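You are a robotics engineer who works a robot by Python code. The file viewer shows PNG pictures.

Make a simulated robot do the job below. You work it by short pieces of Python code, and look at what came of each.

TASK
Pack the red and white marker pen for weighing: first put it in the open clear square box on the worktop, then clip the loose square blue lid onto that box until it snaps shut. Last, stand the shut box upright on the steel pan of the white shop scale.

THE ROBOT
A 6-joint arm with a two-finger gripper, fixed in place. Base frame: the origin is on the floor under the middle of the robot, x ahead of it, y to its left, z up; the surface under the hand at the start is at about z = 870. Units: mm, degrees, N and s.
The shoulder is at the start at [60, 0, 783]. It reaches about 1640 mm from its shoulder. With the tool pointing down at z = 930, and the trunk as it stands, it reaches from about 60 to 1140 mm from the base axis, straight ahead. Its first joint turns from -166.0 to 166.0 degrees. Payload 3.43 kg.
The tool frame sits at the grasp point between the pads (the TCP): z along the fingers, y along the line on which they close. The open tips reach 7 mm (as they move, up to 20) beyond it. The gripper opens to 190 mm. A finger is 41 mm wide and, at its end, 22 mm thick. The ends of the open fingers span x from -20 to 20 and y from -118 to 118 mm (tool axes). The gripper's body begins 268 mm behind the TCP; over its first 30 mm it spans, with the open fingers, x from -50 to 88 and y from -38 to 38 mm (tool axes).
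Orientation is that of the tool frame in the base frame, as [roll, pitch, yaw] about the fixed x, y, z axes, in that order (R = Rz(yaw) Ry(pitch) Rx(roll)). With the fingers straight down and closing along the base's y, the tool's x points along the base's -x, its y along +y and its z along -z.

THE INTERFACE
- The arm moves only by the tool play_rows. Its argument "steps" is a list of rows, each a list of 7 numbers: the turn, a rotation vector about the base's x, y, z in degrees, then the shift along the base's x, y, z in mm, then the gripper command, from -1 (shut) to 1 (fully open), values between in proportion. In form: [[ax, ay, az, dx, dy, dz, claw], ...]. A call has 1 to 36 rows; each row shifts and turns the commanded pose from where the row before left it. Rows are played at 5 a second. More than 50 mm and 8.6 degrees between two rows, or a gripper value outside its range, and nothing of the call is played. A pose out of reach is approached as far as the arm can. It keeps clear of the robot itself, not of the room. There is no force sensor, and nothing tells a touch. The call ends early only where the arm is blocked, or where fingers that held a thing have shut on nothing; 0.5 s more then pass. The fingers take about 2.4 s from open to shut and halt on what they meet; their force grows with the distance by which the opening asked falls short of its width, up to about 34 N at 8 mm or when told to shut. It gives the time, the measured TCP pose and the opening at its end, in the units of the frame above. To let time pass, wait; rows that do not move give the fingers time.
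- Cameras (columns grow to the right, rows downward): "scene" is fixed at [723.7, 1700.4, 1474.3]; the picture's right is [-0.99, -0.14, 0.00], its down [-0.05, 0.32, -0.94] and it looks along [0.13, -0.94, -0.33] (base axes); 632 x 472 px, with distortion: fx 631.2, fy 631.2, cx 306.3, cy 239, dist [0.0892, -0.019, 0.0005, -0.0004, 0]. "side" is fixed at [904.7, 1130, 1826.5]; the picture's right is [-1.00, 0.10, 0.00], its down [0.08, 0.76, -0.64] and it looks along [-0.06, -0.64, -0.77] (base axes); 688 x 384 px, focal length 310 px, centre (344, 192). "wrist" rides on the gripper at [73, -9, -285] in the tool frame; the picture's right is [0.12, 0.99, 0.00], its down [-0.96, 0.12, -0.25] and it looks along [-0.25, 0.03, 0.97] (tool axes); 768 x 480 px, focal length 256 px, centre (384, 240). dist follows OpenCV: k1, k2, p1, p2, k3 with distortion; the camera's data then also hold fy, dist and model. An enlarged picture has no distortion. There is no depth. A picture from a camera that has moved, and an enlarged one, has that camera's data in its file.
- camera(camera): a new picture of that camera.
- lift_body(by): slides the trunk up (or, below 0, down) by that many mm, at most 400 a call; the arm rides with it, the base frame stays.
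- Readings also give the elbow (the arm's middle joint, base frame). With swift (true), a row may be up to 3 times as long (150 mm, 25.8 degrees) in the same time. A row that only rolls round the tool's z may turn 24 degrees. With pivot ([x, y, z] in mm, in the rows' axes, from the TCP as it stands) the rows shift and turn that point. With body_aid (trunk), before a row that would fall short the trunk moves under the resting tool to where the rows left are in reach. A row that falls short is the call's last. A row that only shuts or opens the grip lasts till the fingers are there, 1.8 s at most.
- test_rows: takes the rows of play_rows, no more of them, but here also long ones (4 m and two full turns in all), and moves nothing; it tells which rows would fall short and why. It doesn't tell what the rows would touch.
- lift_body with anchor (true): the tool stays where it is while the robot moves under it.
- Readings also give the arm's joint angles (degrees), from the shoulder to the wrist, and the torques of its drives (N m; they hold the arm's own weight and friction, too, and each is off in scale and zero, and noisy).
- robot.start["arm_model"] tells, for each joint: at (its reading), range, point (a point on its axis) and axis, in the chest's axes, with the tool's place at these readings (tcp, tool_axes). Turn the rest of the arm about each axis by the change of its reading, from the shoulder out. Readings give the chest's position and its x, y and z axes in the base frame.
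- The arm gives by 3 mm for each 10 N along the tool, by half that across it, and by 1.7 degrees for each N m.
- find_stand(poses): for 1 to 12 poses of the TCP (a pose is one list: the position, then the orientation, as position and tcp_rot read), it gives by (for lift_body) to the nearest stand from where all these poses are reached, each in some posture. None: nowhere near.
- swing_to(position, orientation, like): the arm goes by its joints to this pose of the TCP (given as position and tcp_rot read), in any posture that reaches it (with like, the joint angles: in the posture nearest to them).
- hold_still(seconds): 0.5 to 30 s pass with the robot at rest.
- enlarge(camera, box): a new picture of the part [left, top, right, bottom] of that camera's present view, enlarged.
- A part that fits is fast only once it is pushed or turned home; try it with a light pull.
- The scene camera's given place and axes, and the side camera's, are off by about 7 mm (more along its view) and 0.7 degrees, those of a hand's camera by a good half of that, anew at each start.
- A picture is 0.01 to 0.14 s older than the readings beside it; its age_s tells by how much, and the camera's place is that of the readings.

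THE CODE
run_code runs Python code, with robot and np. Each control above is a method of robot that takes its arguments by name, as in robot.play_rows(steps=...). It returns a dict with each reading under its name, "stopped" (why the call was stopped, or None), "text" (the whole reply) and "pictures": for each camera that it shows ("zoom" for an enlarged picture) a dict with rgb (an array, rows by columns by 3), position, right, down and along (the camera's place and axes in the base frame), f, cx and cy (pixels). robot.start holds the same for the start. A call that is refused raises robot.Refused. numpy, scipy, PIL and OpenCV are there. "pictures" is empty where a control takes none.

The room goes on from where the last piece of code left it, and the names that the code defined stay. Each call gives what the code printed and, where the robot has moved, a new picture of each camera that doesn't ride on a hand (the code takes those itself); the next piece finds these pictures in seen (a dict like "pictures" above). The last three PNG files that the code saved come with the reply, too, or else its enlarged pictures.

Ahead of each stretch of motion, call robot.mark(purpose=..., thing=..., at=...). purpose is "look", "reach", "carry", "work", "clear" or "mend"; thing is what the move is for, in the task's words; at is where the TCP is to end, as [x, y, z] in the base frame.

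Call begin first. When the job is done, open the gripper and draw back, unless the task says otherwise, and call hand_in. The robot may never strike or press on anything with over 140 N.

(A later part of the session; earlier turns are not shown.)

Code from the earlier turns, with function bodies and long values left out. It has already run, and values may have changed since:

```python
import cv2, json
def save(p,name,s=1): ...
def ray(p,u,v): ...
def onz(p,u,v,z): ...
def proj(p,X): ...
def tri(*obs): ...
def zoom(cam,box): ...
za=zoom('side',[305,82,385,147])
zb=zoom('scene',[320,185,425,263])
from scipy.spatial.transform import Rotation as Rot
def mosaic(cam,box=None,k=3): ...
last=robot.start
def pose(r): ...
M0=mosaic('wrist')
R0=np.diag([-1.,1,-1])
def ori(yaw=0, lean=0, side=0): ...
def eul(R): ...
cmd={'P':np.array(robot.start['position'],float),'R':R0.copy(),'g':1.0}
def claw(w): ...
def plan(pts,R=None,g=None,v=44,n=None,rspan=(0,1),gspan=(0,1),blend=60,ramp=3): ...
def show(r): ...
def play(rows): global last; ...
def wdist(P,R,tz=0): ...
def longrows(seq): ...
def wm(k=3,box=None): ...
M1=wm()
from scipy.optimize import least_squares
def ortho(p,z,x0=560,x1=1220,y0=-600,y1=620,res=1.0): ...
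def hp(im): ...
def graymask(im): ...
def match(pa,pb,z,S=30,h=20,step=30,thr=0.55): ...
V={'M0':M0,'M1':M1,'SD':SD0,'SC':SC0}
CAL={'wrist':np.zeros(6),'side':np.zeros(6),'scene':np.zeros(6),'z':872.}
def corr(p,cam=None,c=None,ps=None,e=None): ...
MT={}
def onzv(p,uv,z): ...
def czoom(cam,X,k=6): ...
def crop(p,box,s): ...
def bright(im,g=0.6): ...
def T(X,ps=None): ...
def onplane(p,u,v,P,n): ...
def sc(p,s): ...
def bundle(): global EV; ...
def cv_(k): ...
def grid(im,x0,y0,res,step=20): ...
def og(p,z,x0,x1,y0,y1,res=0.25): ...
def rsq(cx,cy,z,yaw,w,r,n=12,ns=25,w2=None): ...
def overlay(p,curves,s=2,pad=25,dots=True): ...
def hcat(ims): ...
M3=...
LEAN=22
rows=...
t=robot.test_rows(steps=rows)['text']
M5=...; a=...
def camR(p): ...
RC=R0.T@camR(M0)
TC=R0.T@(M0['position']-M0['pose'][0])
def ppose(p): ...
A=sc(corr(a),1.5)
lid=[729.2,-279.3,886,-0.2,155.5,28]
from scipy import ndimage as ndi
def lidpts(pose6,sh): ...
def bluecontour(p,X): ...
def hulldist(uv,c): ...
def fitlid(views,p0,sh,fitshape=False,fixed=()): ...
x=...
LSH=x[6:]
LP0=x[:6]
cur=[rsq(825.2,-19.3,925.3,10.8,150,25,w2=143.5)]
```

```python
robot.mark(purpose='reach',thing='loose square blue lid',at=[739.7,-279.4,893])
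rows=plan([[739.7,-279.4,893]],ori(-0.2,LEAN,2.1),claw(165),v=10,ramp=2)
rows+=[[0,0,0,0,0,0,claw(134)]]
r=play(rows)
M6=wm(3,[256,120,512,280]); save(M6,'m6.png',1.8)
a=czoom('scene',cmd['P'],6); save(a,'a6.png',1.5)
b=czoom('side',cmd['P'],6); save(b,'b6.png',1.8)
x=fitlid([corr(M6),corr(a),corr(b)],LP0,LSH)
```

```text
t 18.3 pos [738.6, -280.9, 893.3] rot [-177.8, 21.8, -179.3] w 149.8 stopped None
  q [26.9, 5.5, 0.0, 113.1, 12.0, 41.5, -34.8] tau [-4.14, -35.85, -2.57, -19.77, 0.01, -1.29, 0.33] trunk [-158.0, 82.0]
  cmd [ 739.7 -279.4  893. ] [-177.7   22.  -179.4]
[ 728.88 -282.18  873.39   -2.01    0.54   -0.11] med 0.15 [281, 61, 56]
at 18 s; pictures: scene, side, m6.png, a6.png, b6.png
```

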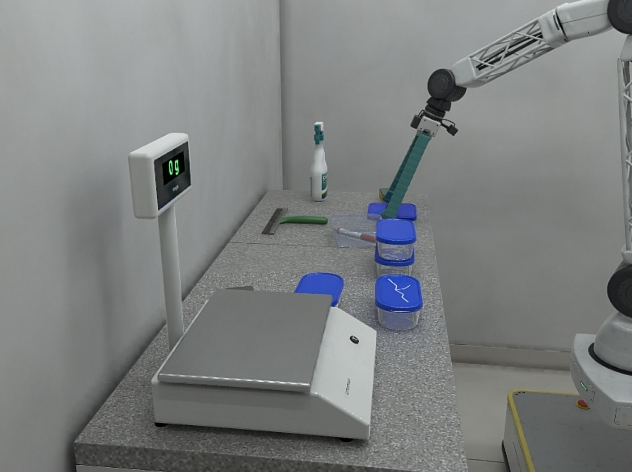

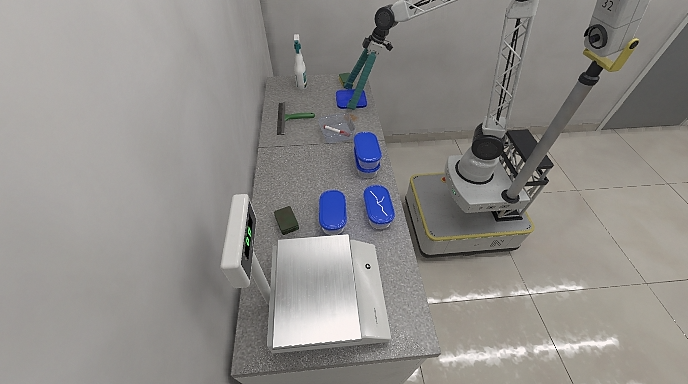

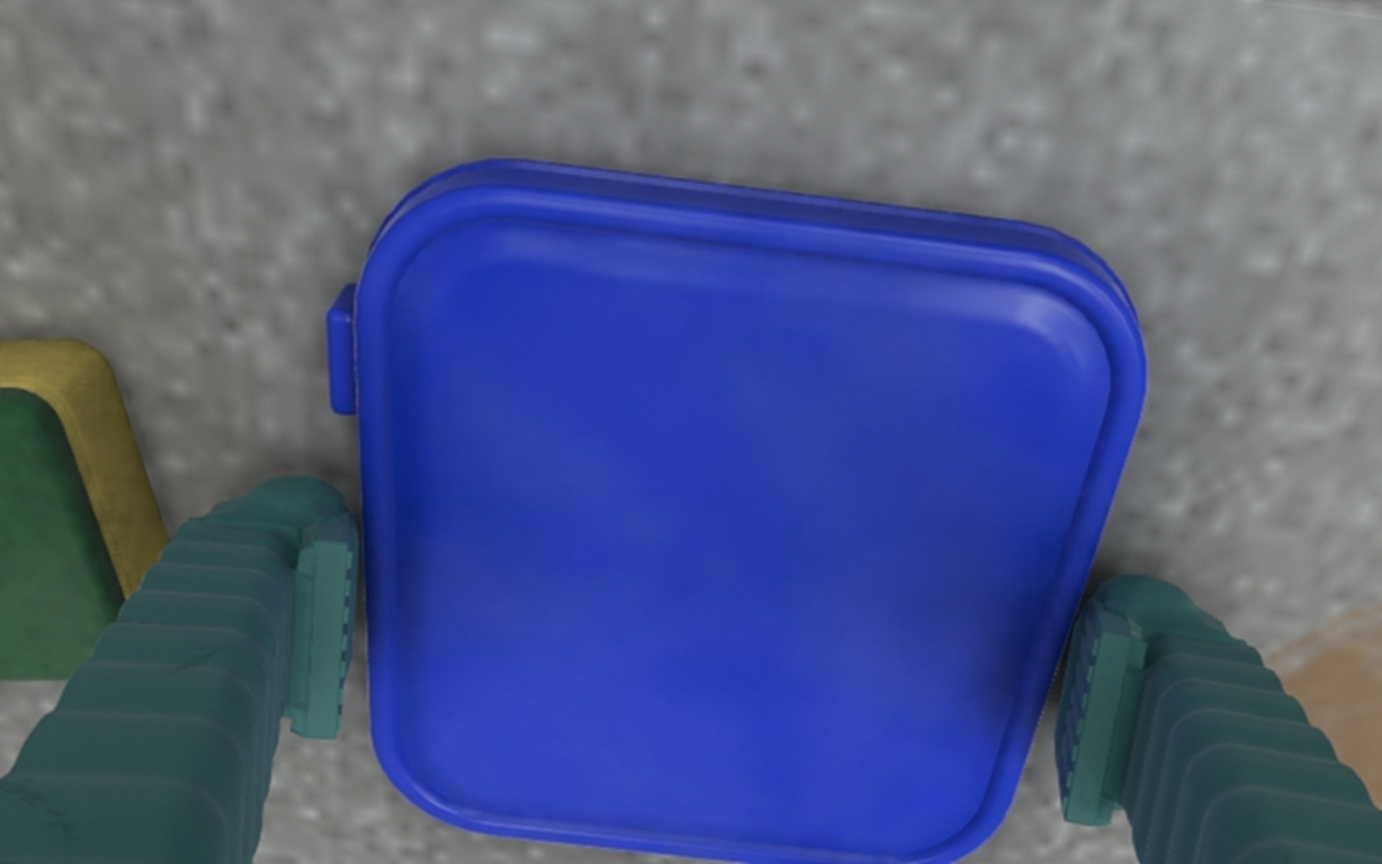

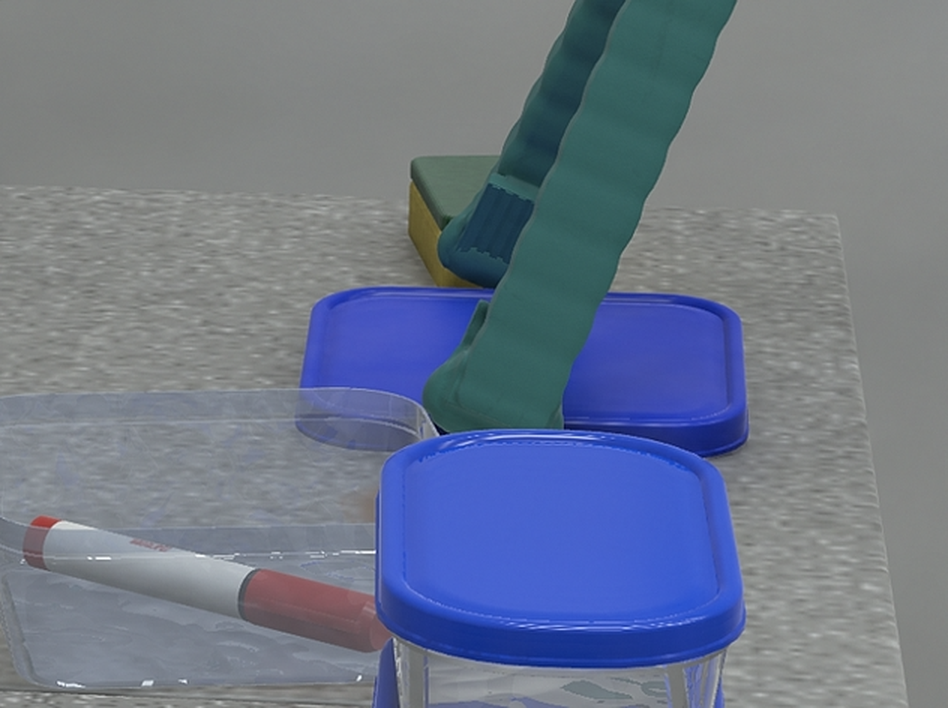

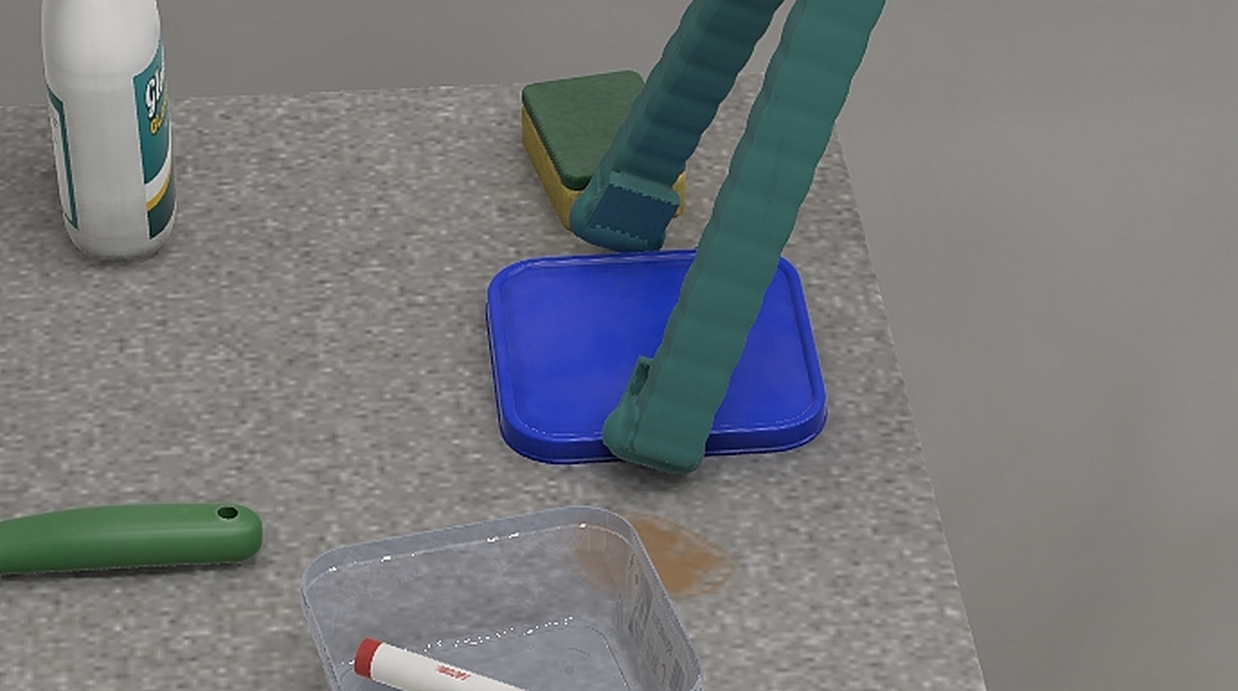

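```python
LP1=x.copy()
def inhand(lp,ps):
    P,R=ps; RL=Rot.from_euler('xyz',lp[3:],degrees=True).as_matrix()
    return RL.T@(P-lp[:3]), np.round(eul(RL.T@R),1)
print(inhand(LP1,pose(last)))
robot.mark(purpose='carry',thing='loose square blue lid',at=[835,-17.5,934])
r=play(plan([[741,-275,925]],ori(0,LEAN,0),None,v=18,ramp=2))
def look(guess,tag,box=[256,120,512,300]):
    m=wm(3,box) if box is not None else wm()
    a=czoom('scene',guess[:3],6); b=czoom('side',guess[:3],6)
    x=fitlid([corr(m),corr(a),corr(b)],guess,LSH); x=fitlid([corr(m),corr(a),corr(b)],x,LSH)
    print('in hand',inhand(x,pose(last)))
    save(m,f'm{tag}.png',1.6 if box is not None else 0.75); save(a,f'a{tag}.png',2); save(b,f'b{tag}.png',1.8)
    return x,m,a,b
x,M7,a7,b7=look([731,-276.5,905.5,0,0,0],7)
```

```text
(array([ 9.5,  0.6, 20. ]), array([-180. ,   22.4,  180. ]))
t 19.2 pos [740.4, -275.3, 927.1] rot [179.8, 22.0, 179.8] w 149.0 stopped None
  q [27.7, 4.9, 0.0, 110.0, 14.0, 46.4, -35.5] tau [-5.09, -36.94, -2.71, -21.24, -0.13, -1.51, 0.47] trunk [-158.0, 82.0]
  cmd [ 741. -275.  925.] [180.  22. 180.]
[ 730.37 -277.01  892.72   -4.29   -8.31   -0.18] med 0.68 [45, 16, 32]
[ 728.19 -275.62  873.05   -2.02    0.64   -1.25] med 0.12 [193, 55, 42]
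in hand (array([11.6, -1.3, 54.2]), array([ 177.6,   22.7, -179.8]))
at 20 s; pictures: scene, side, m7.png, a7.png, b7.png
```

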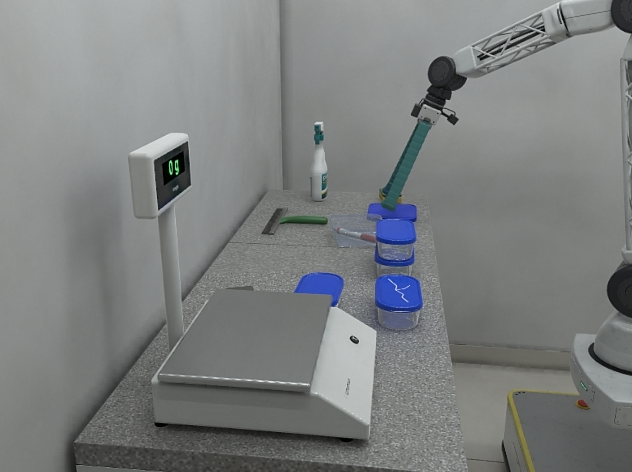

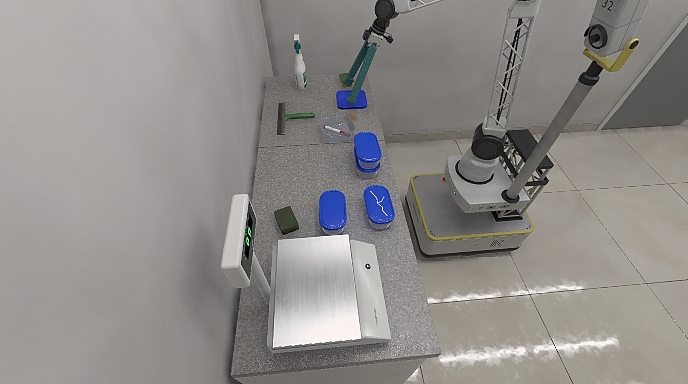

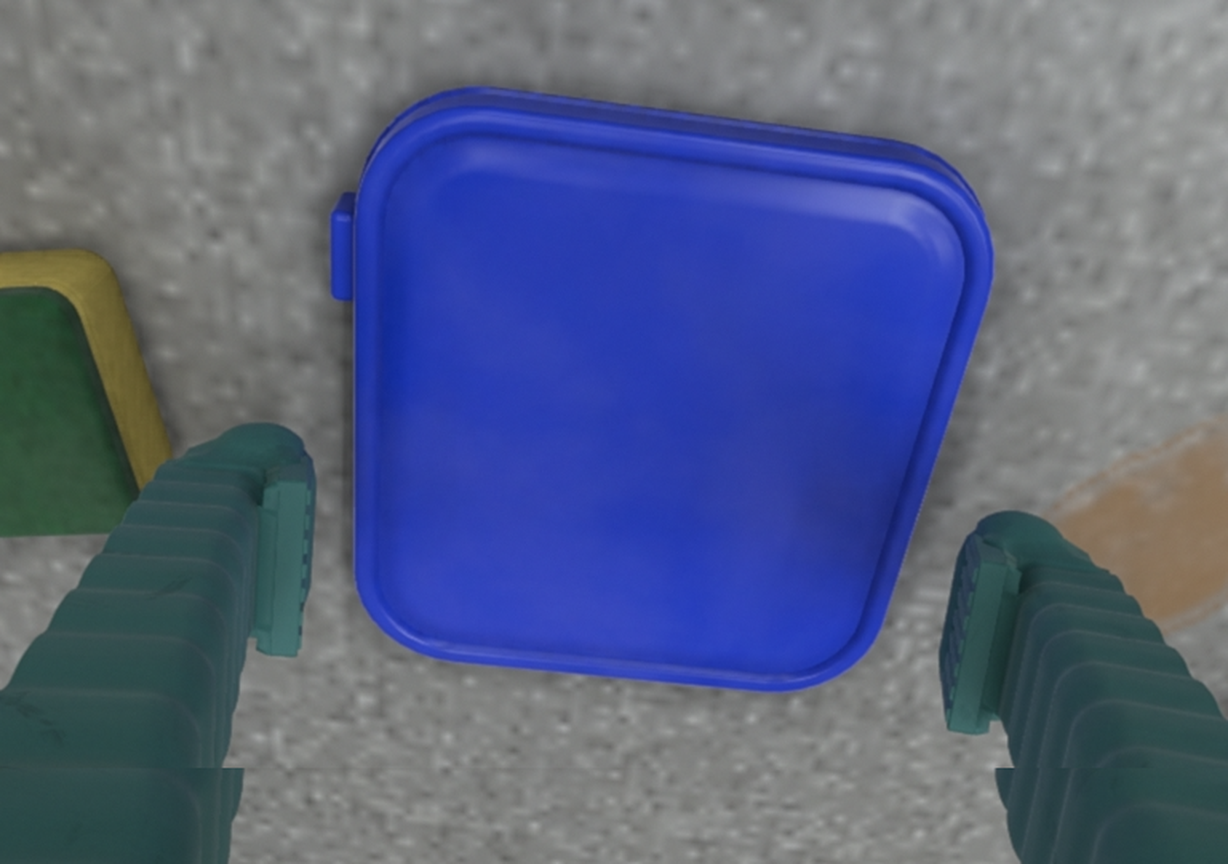

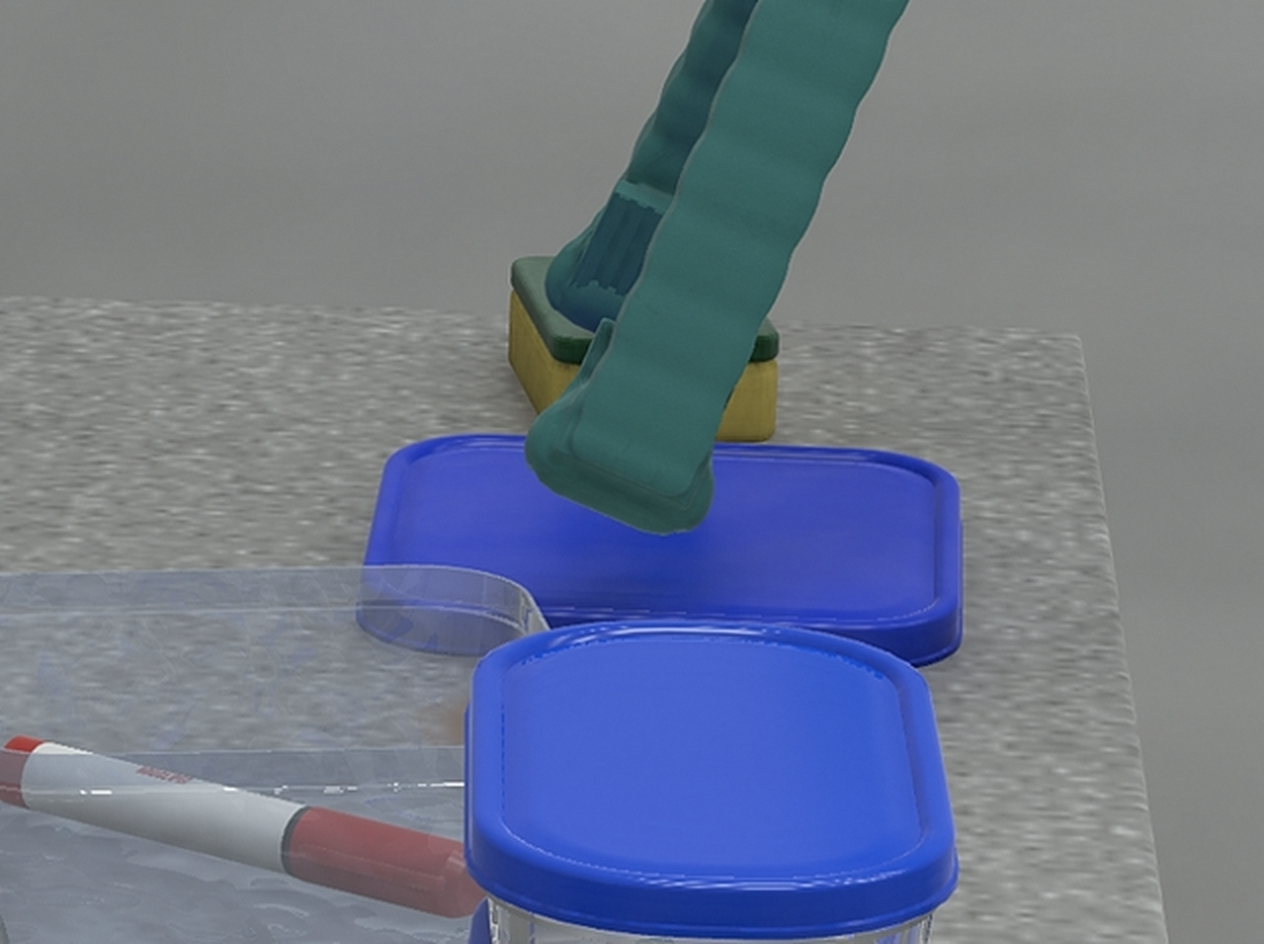

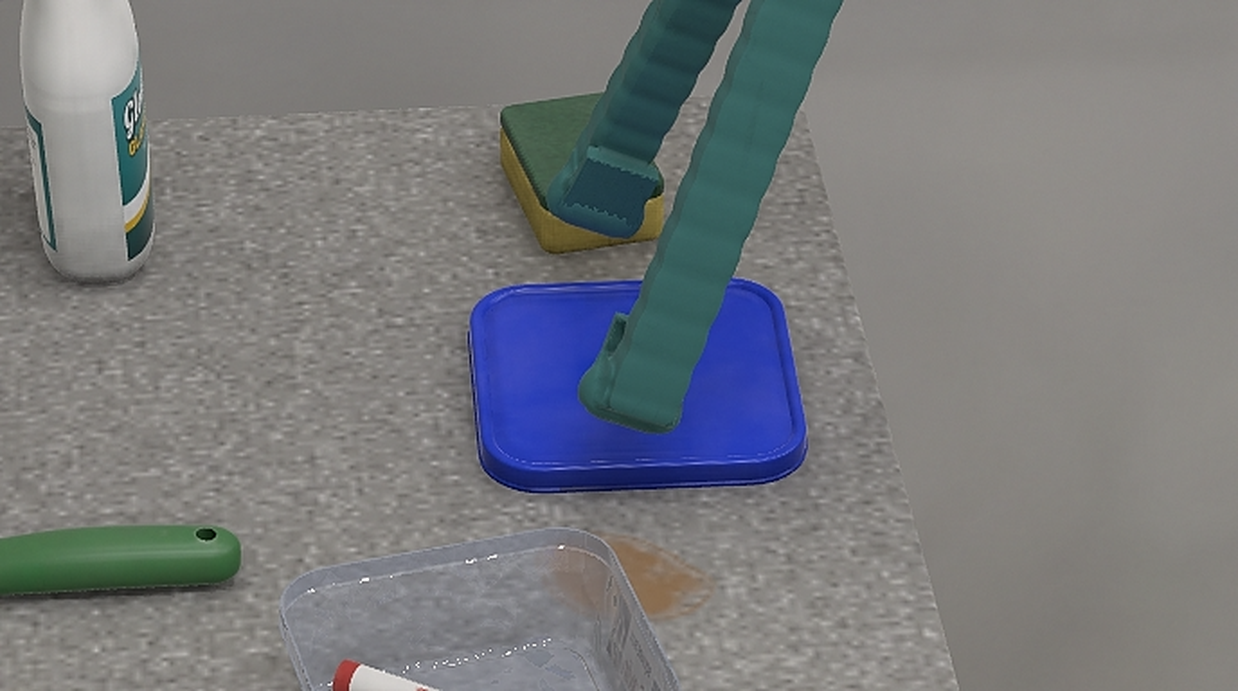

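```python
print('before'); fitlid([corr(za),corr(zb)],LP0,LSH,fixed=(2,3,4))
print('gripped'); fitlid([corr(a),corr(b)],LP0,LSH,fixed=(2,3,4)); fitlid([corr(a),corr(b)],LP0,LSH)
g=LP0.copy(); g[1]=-276
print('after'); fitlid([corr(a7),corr(b7)],g,LSH,fixed=(2,3,4)); fitlid([corr(a7),corr(b7)],g,LSH)
M8=wm(); V['M8']=M8; V['M6']=M6
for a_,b_ in [('M8','M1'),('M8','M3'),('M8','SD'),('M8','M5'),('M6','M5'),('M6','M3')]:
    MT[a_,b_]=match(corr(V[a_]),corr(V[b_]),CAL['z'],S=8,**({'h':12,'step':12} if a_=='M6' else {})); print(a_,b_,len(MT[a_,b_]))
bundle()
fitlid([cv_('M6'),corr(a),corr(b)],LP0,LSH)
LP2=fitlid([cv_('M8'),corr(a7),corr(b7)],g,LSH)
print(last['text'])
save(M8,'m8.png',0.6)
save(hcat([bright(crop(M6,(110,250,250,430),5)['rgb']),bright(crop(M6,(540,300,680,480),5)['rgb'])]),'g8.png')
```

```text
before
[ 728.99 -279.68  874.     -2.11    0.     -0.38] med 0.24 [130, 126]
gripped
[ 729.02 -281.1   874.     -2.11    0.     -0.25] med 0.3 [61, 56]
[ 729.   -281.01  874.09   -2.      0.3    -0.33] med 0.23 [61, 56]
after
[ 728.13 -274.43  874.     -2.11   -0.     -1.42] med 0.19 [97, 117]
[ 728.1  -275.04  873.67   -2.22   -0.05   -1.36] med 0.18 [97, 117]
M8 M1 136
M8 M3 133
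M8 SD 156
M8 M5 200
M6 M5 24
M6 M3 19
rms 0.26108620388052417 med 0.04406273789481929
{'wrist': array([-5.98, -3.47,  8.89,  0.1 ,  0.44,  0.15]), 'side': array([-0.53, -2.49, -1.5 ,  0.34,  0.22,  0.28]), 'scene': array([ 4.39,  1.68, -1.32,  0.18, -0.25, -0.08]), 'z': np.float64(870.914411449899)}
sd [0.22 0.23 0.34 0.03 0.03 0.04 0.87 0.79 0.62 0.01 0.01 0.04 1.18 1.16
 0.48 0.01 0.01 0.04 0.33]
{'M0': array([-0.89, -0.4 ,  0.41,  0.08,  0.01, -0.03]), 'M1': array([ 0.41, -0.61, -0.03,  0.05,  0.07, -0.02]), 'M2': array([ 0.27,  0.  , -0.03,  0.02,  0.02, -0.02]), 'M3': array([-0.  , -0.46,  0.04, -0.08,  0.04,  0.07]), 'M4': array([ 1.  ,  0.29, -0.6 , -0.02, -0.01, -0.05]), 'M5': array([ 0.34,  0.02, -0.47,  0.01, -0.06,  0.07]), 'M8': array([-0.6 ,  1.02,  0.59, -0.08, -0.07,  0.02]), 'M6': array([-0.  ,  0.35,  0.36,  0.04, -0.  , -0.03])}
[ 729.03 -281.71  873.65   -1.99    0.41   -0.12] med 0.14 [282, 61, 56]
[ 728.3  -274.96  873.72   -2.18   -0.1    -1.24] med 0.12 [323, 97, 117]
time_s: 19.2
position: [740.4, -275.3, 927.1]
tcp_rot: [179.8, 22.0, 179.8]
width: 149.0
joint angles: [27.7, 4.9, 0.0, 110.0, 14.0, 46.4, -35.5]
joint torques: [-5.09, -36.94, -2.71, -21.24, -0.13, -1.51, 0.47]
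elbow: [160.4, -50.7, 1477.9]
joints allow a turn about the tool's z of: [200.0, -130.0]
trunk travel left (down, up): [-158.0, 82.0]
chest position: [0.9, 0.3, 782.4]
chest axes: [[1.0, 0.0, -0.0001], [0.0, 1.0, 0.0002], [0.0001, -0.0002, 1.0]]
at 20 s; pictures: m8.png, g8.png
```

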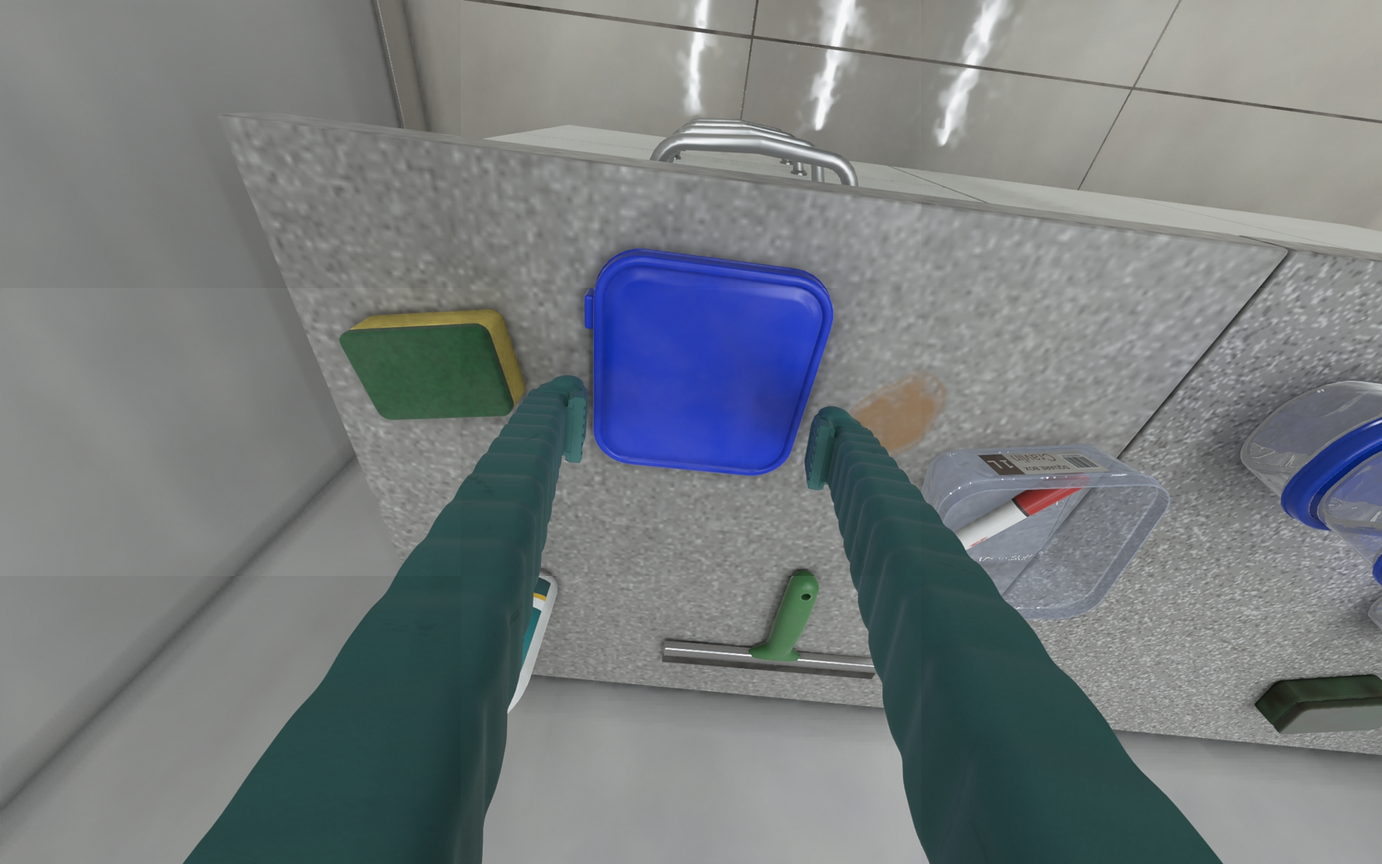

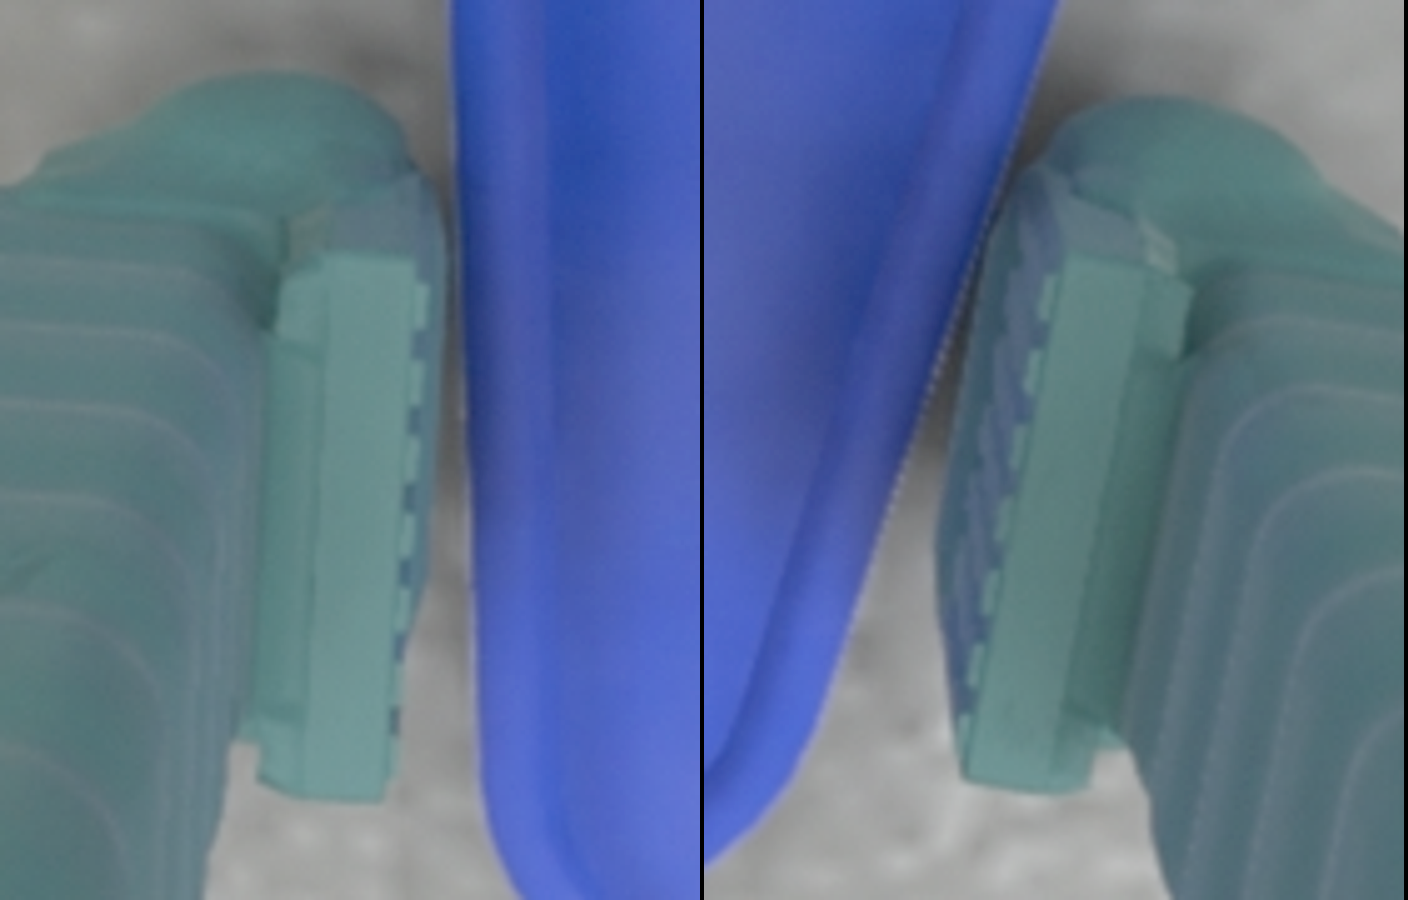

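```python
def tview(p,ps=None,zt=-30,res=0.1,yr=(55,95)):
    P,R=ppose(p); q=dict(p); q['pose']=(P,R); q=corr(q)
    out=[]
    for sgn in (-1,1):
        ys=np.arange(yr[0],yr[1],res)*sgn; xs=np.arange(35,-30,-res)
        Y,X=np.meshgrid(ys,xs); pts=np.stack([X.ravel(),Y.ravel(),np.full(X.size,zt)],1)@R.T+P
        uv=proj(q,pts).reshape(X.shape+(2,)).astype(np.float32)-.5
        im=bright(cv2.remap(q['rgb'],uv[...,0],uv[...,1],cv2.INTER_CUBIC))
        for i in range(0,im.shape[0],50):
            for j in range(0,im.shape[1],50): cv2.circle(im,(j,i),1,(255,255,0),-1)
        out.append(im)
    return np.vstack(out)
save(hcat([tview(M5,yr=(68,108)),tview(M6),tview(M7),tview(M8,yr=(47,87))]),'t8.png')
```

```text
at 20 s; pictures: t8.png
```

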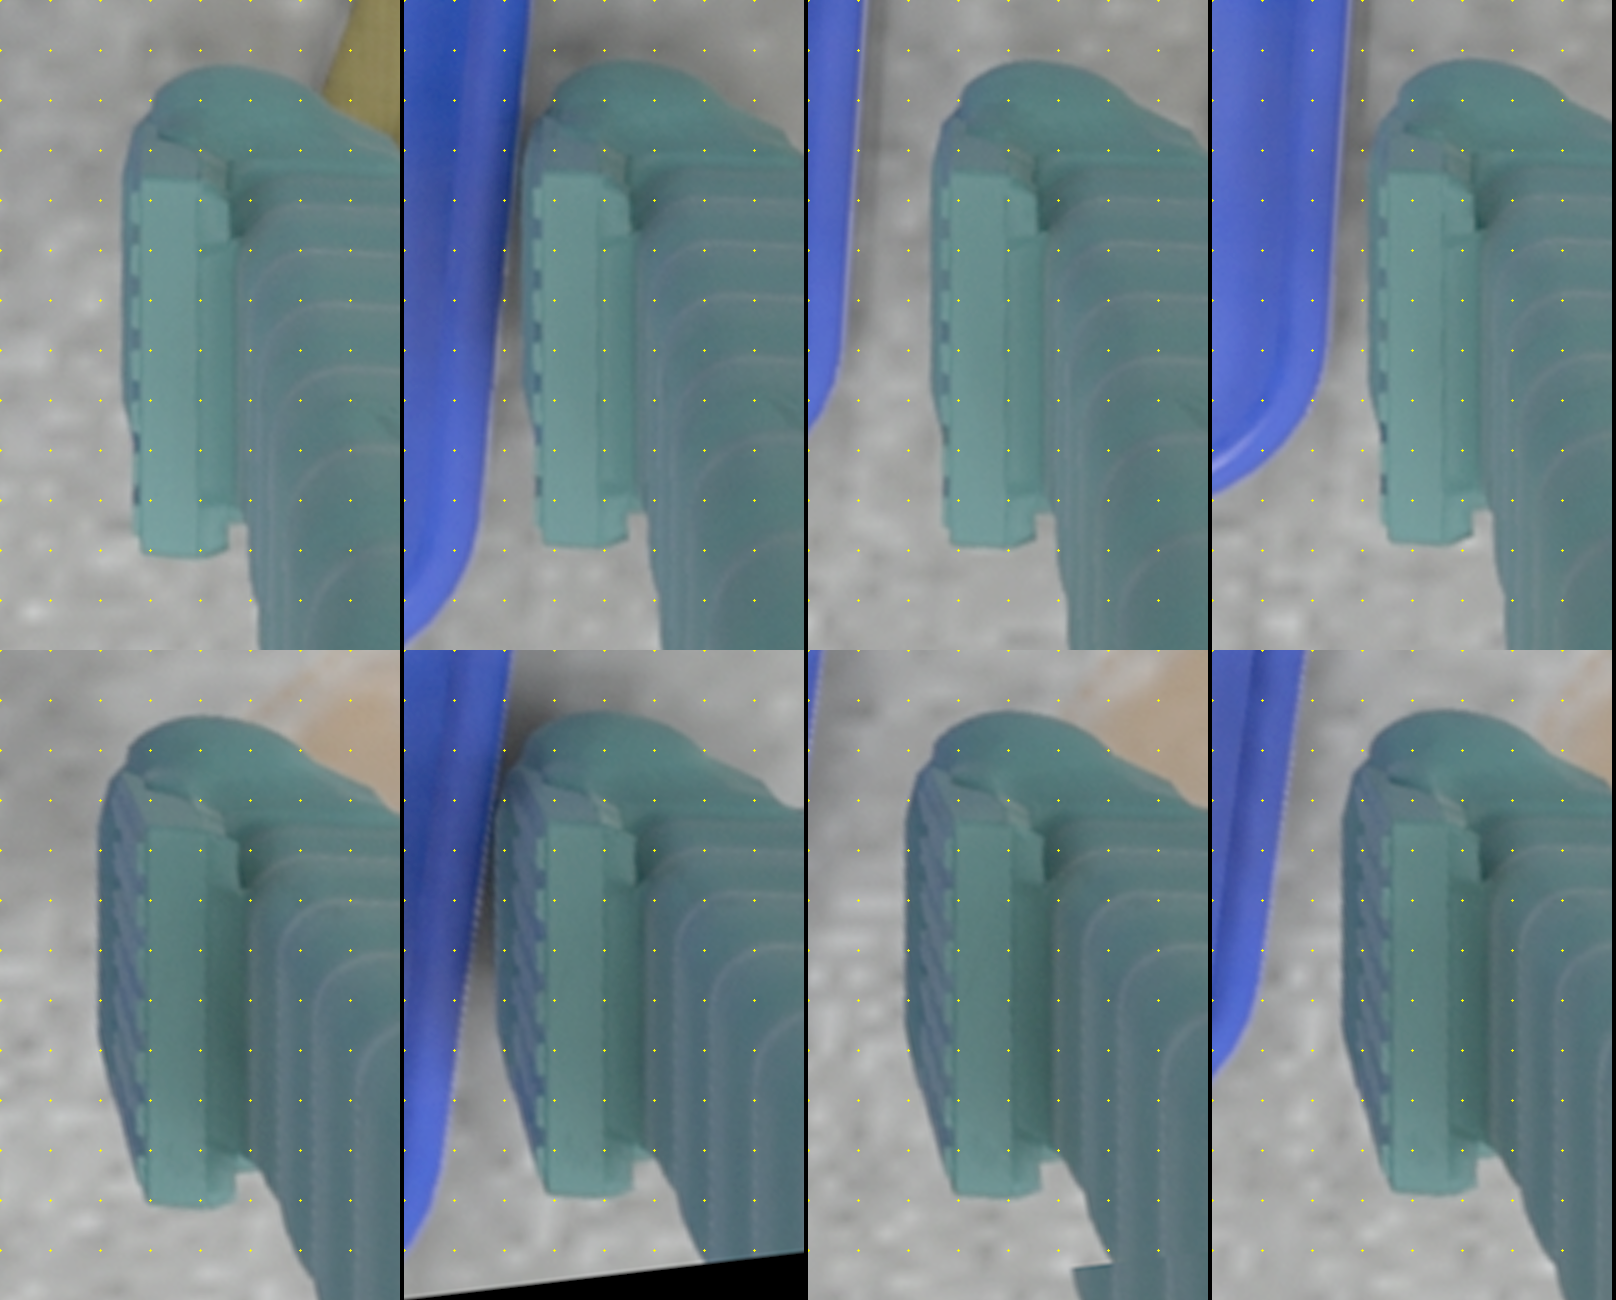

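```python
r=robot.hold_still(seconds=0.5); last=r; show(r)
import time
for i in range(3):
    t0=time.time(); c=robot.camera(camera='wrist'); print(c.keys(),c['pictures']['wrist']['age_s'],time.time()-t0)
M9=wm(3,[256,120,512,280])
save(hcat([tview(M0,yr=(75,115)),tview(M9,yr=(47,87)),tview(M1,yr=(15,55)),tview(M3,yr=(-5,35))]),'t9.png')
```

```text
t 20.3 pos [740.2, -275.2, 926.9] rot [179.8, 22.0, 179.8] w 133.9 stopped None
  q [27.8, 4.9, 0.0, 110.0, 14.0, 46.4, -35.6] tau [-3.65, -35.81, -2.78, -21.05, 0.16, -1.37, 0.15] trunk [-158.0, 82.0]
dict_keys(['stopped', 'text', 'taken', 'pictures']) 0.042 1.4022042751312256
dict_keys(['stopped', 'text', 'taken', 'pictures']) 0.042 0.4761967658996582
dict_keys(['stopped', 'text', 'taken', 'pictures']) 0.042 0.5413033962249756
at 20 s; pictures: scene, side, t9.png
```

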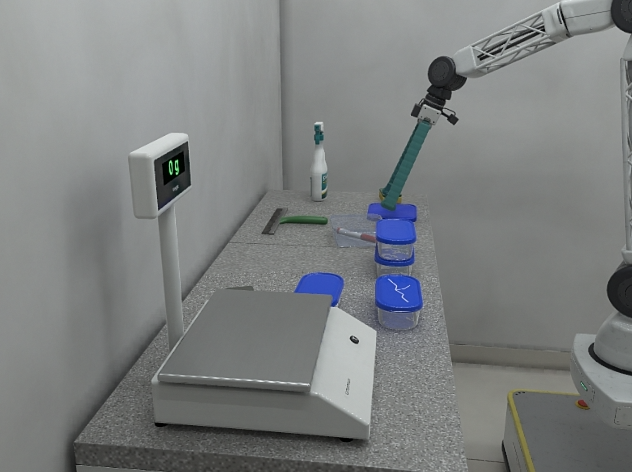

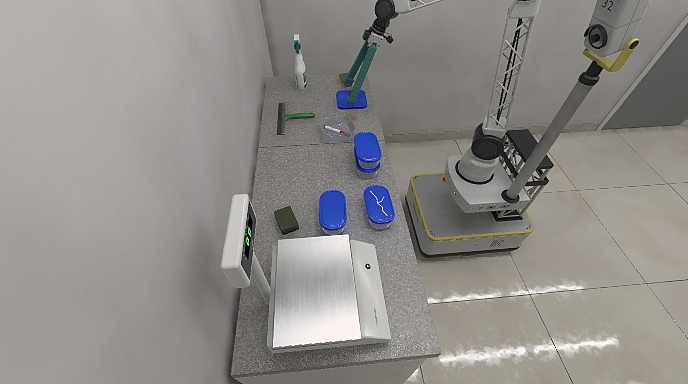

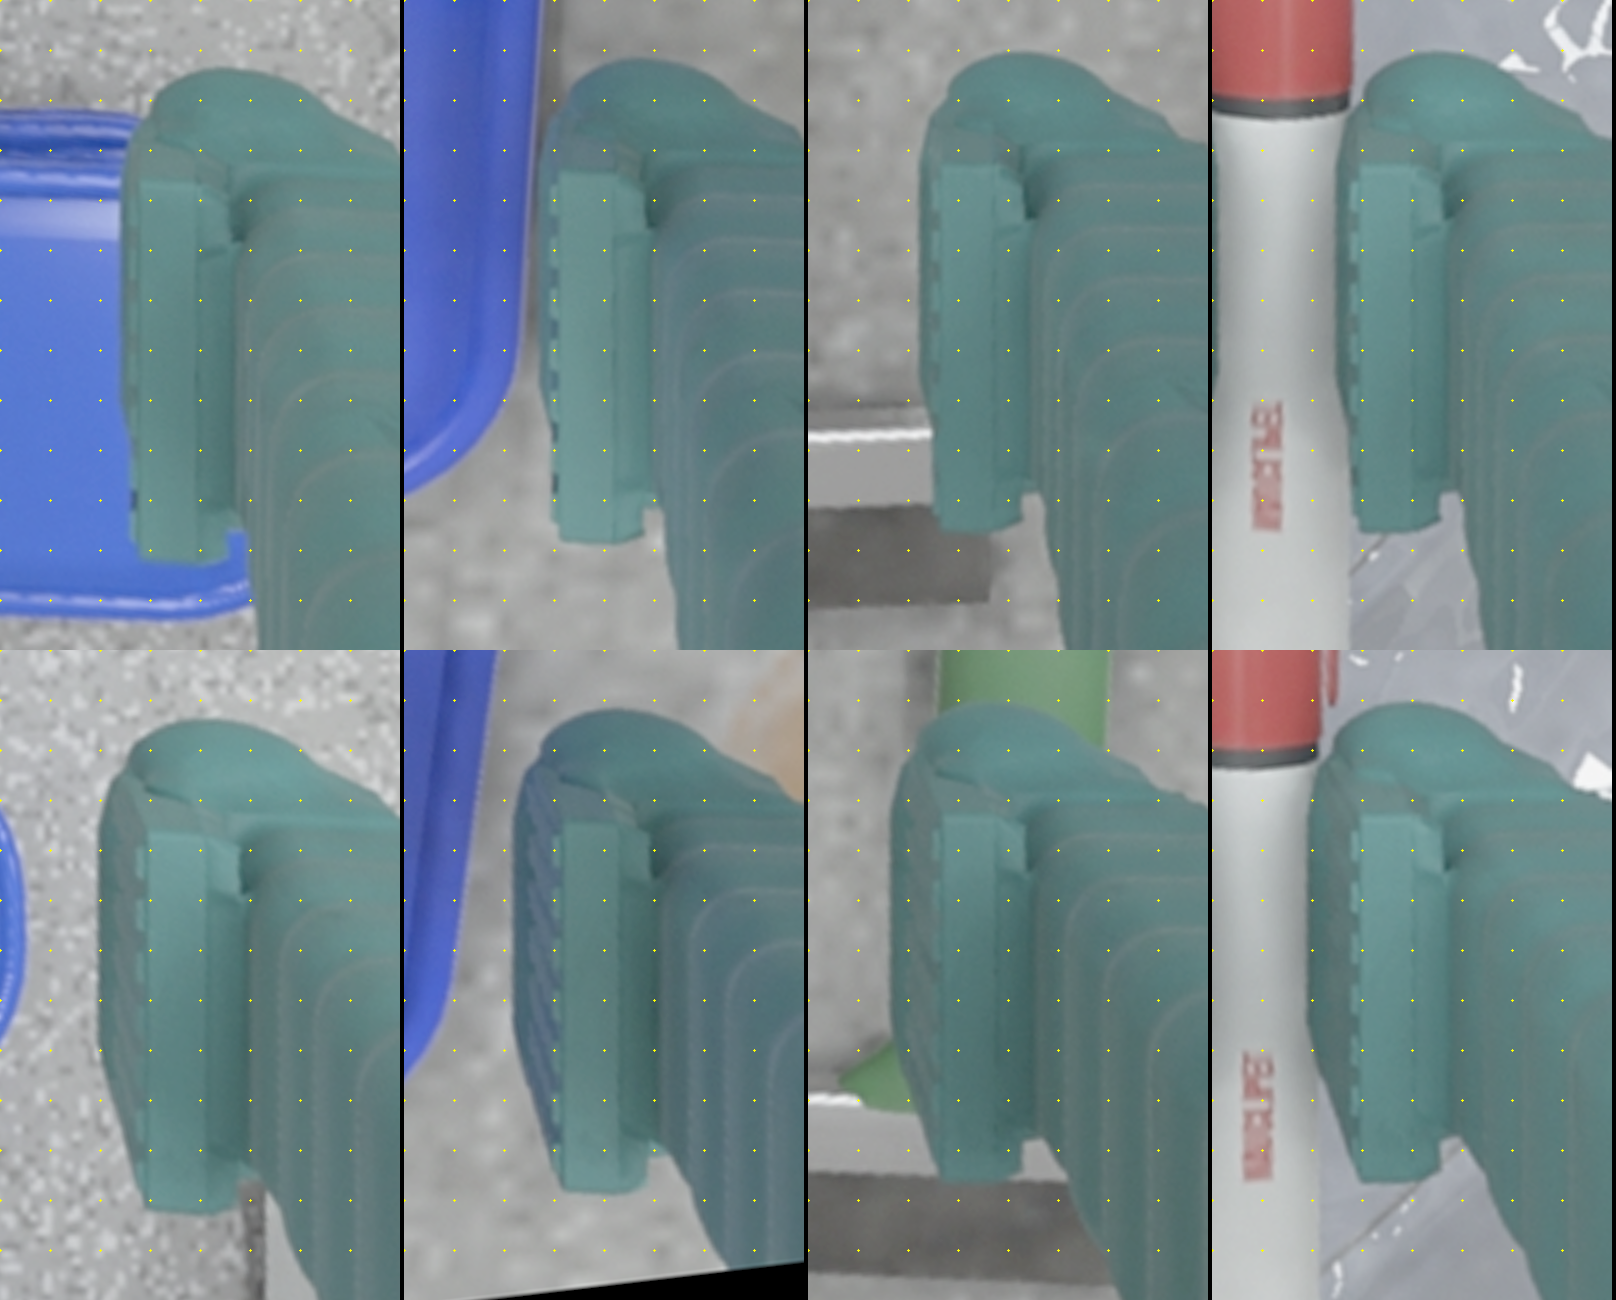

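```python
robot.mark(purpose='mend',thing='loose square blue lid',at=[728.8,-274.3,887.6])
r=play(plan([[729.5,-274.3,912]],ori(-1.25,0,2.1),claw(170),v=10,n=6,gspan=(0,0.15),ramp=2))
if r['width']>165:
    r=play(plan([[728.8,-274.3,887.6]],None,None,v=12,ramp=2))
    m=wm(3,[256,130,512,290]); save(m,'m10.png',1.6)
    a=czoom('scene',cmd['P'],6); save(a,'a10.png',1.5)
    b=czoom('side',cmd['P'],6); save(b,'b10.png',1.8)
    x=fitlid([corr(m),corr(a),corr(b)],LP2,LSH); print(inhand(x,pose(last)))
```

```text
t 21.9 pos [729.9, -274.9, 912.0] rot [-177.8, 0.0, 178.8] w 169.7 stopped None
  q [21.2, 14.2, 0.0, 95.7, -2.1, 69.3, -19.2] tau [-3.8, -49.34, -3.3, -20.34, 0.01, -0.93, 0.28] trunk [-158.0, 82.0]
  cmd [ 729.5 -274.3  912. ] [-177.9    0.   178.8]
t 23.1 pos [729.6, -273.7, 886.3] rot [-177.8, 0.0, 178.8] w 169.7 stopped None
  q [21.1, 14.8, 0.0, 97.8, -2.1, 66.7, -19.1] tau [-4.65, -49.56, -1.93, -20.38, -0.21, -0.84, 0.35] trunk [-158.0, 82.0]
  cmd [ 728.8 -274.3  887.6] [-177.9    0.   178.8]
[ 729.5  -275.34  873.66   -2.32   -0.13   -1.26] med 0.15 [255, 62, 56]
(array([ 0.1,  1.1, 12.7]), array([ 179.9,   -0.1, -179.9]))
at 23 s; pictures: scene, side, m10.png, a10.png, b10.png
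```

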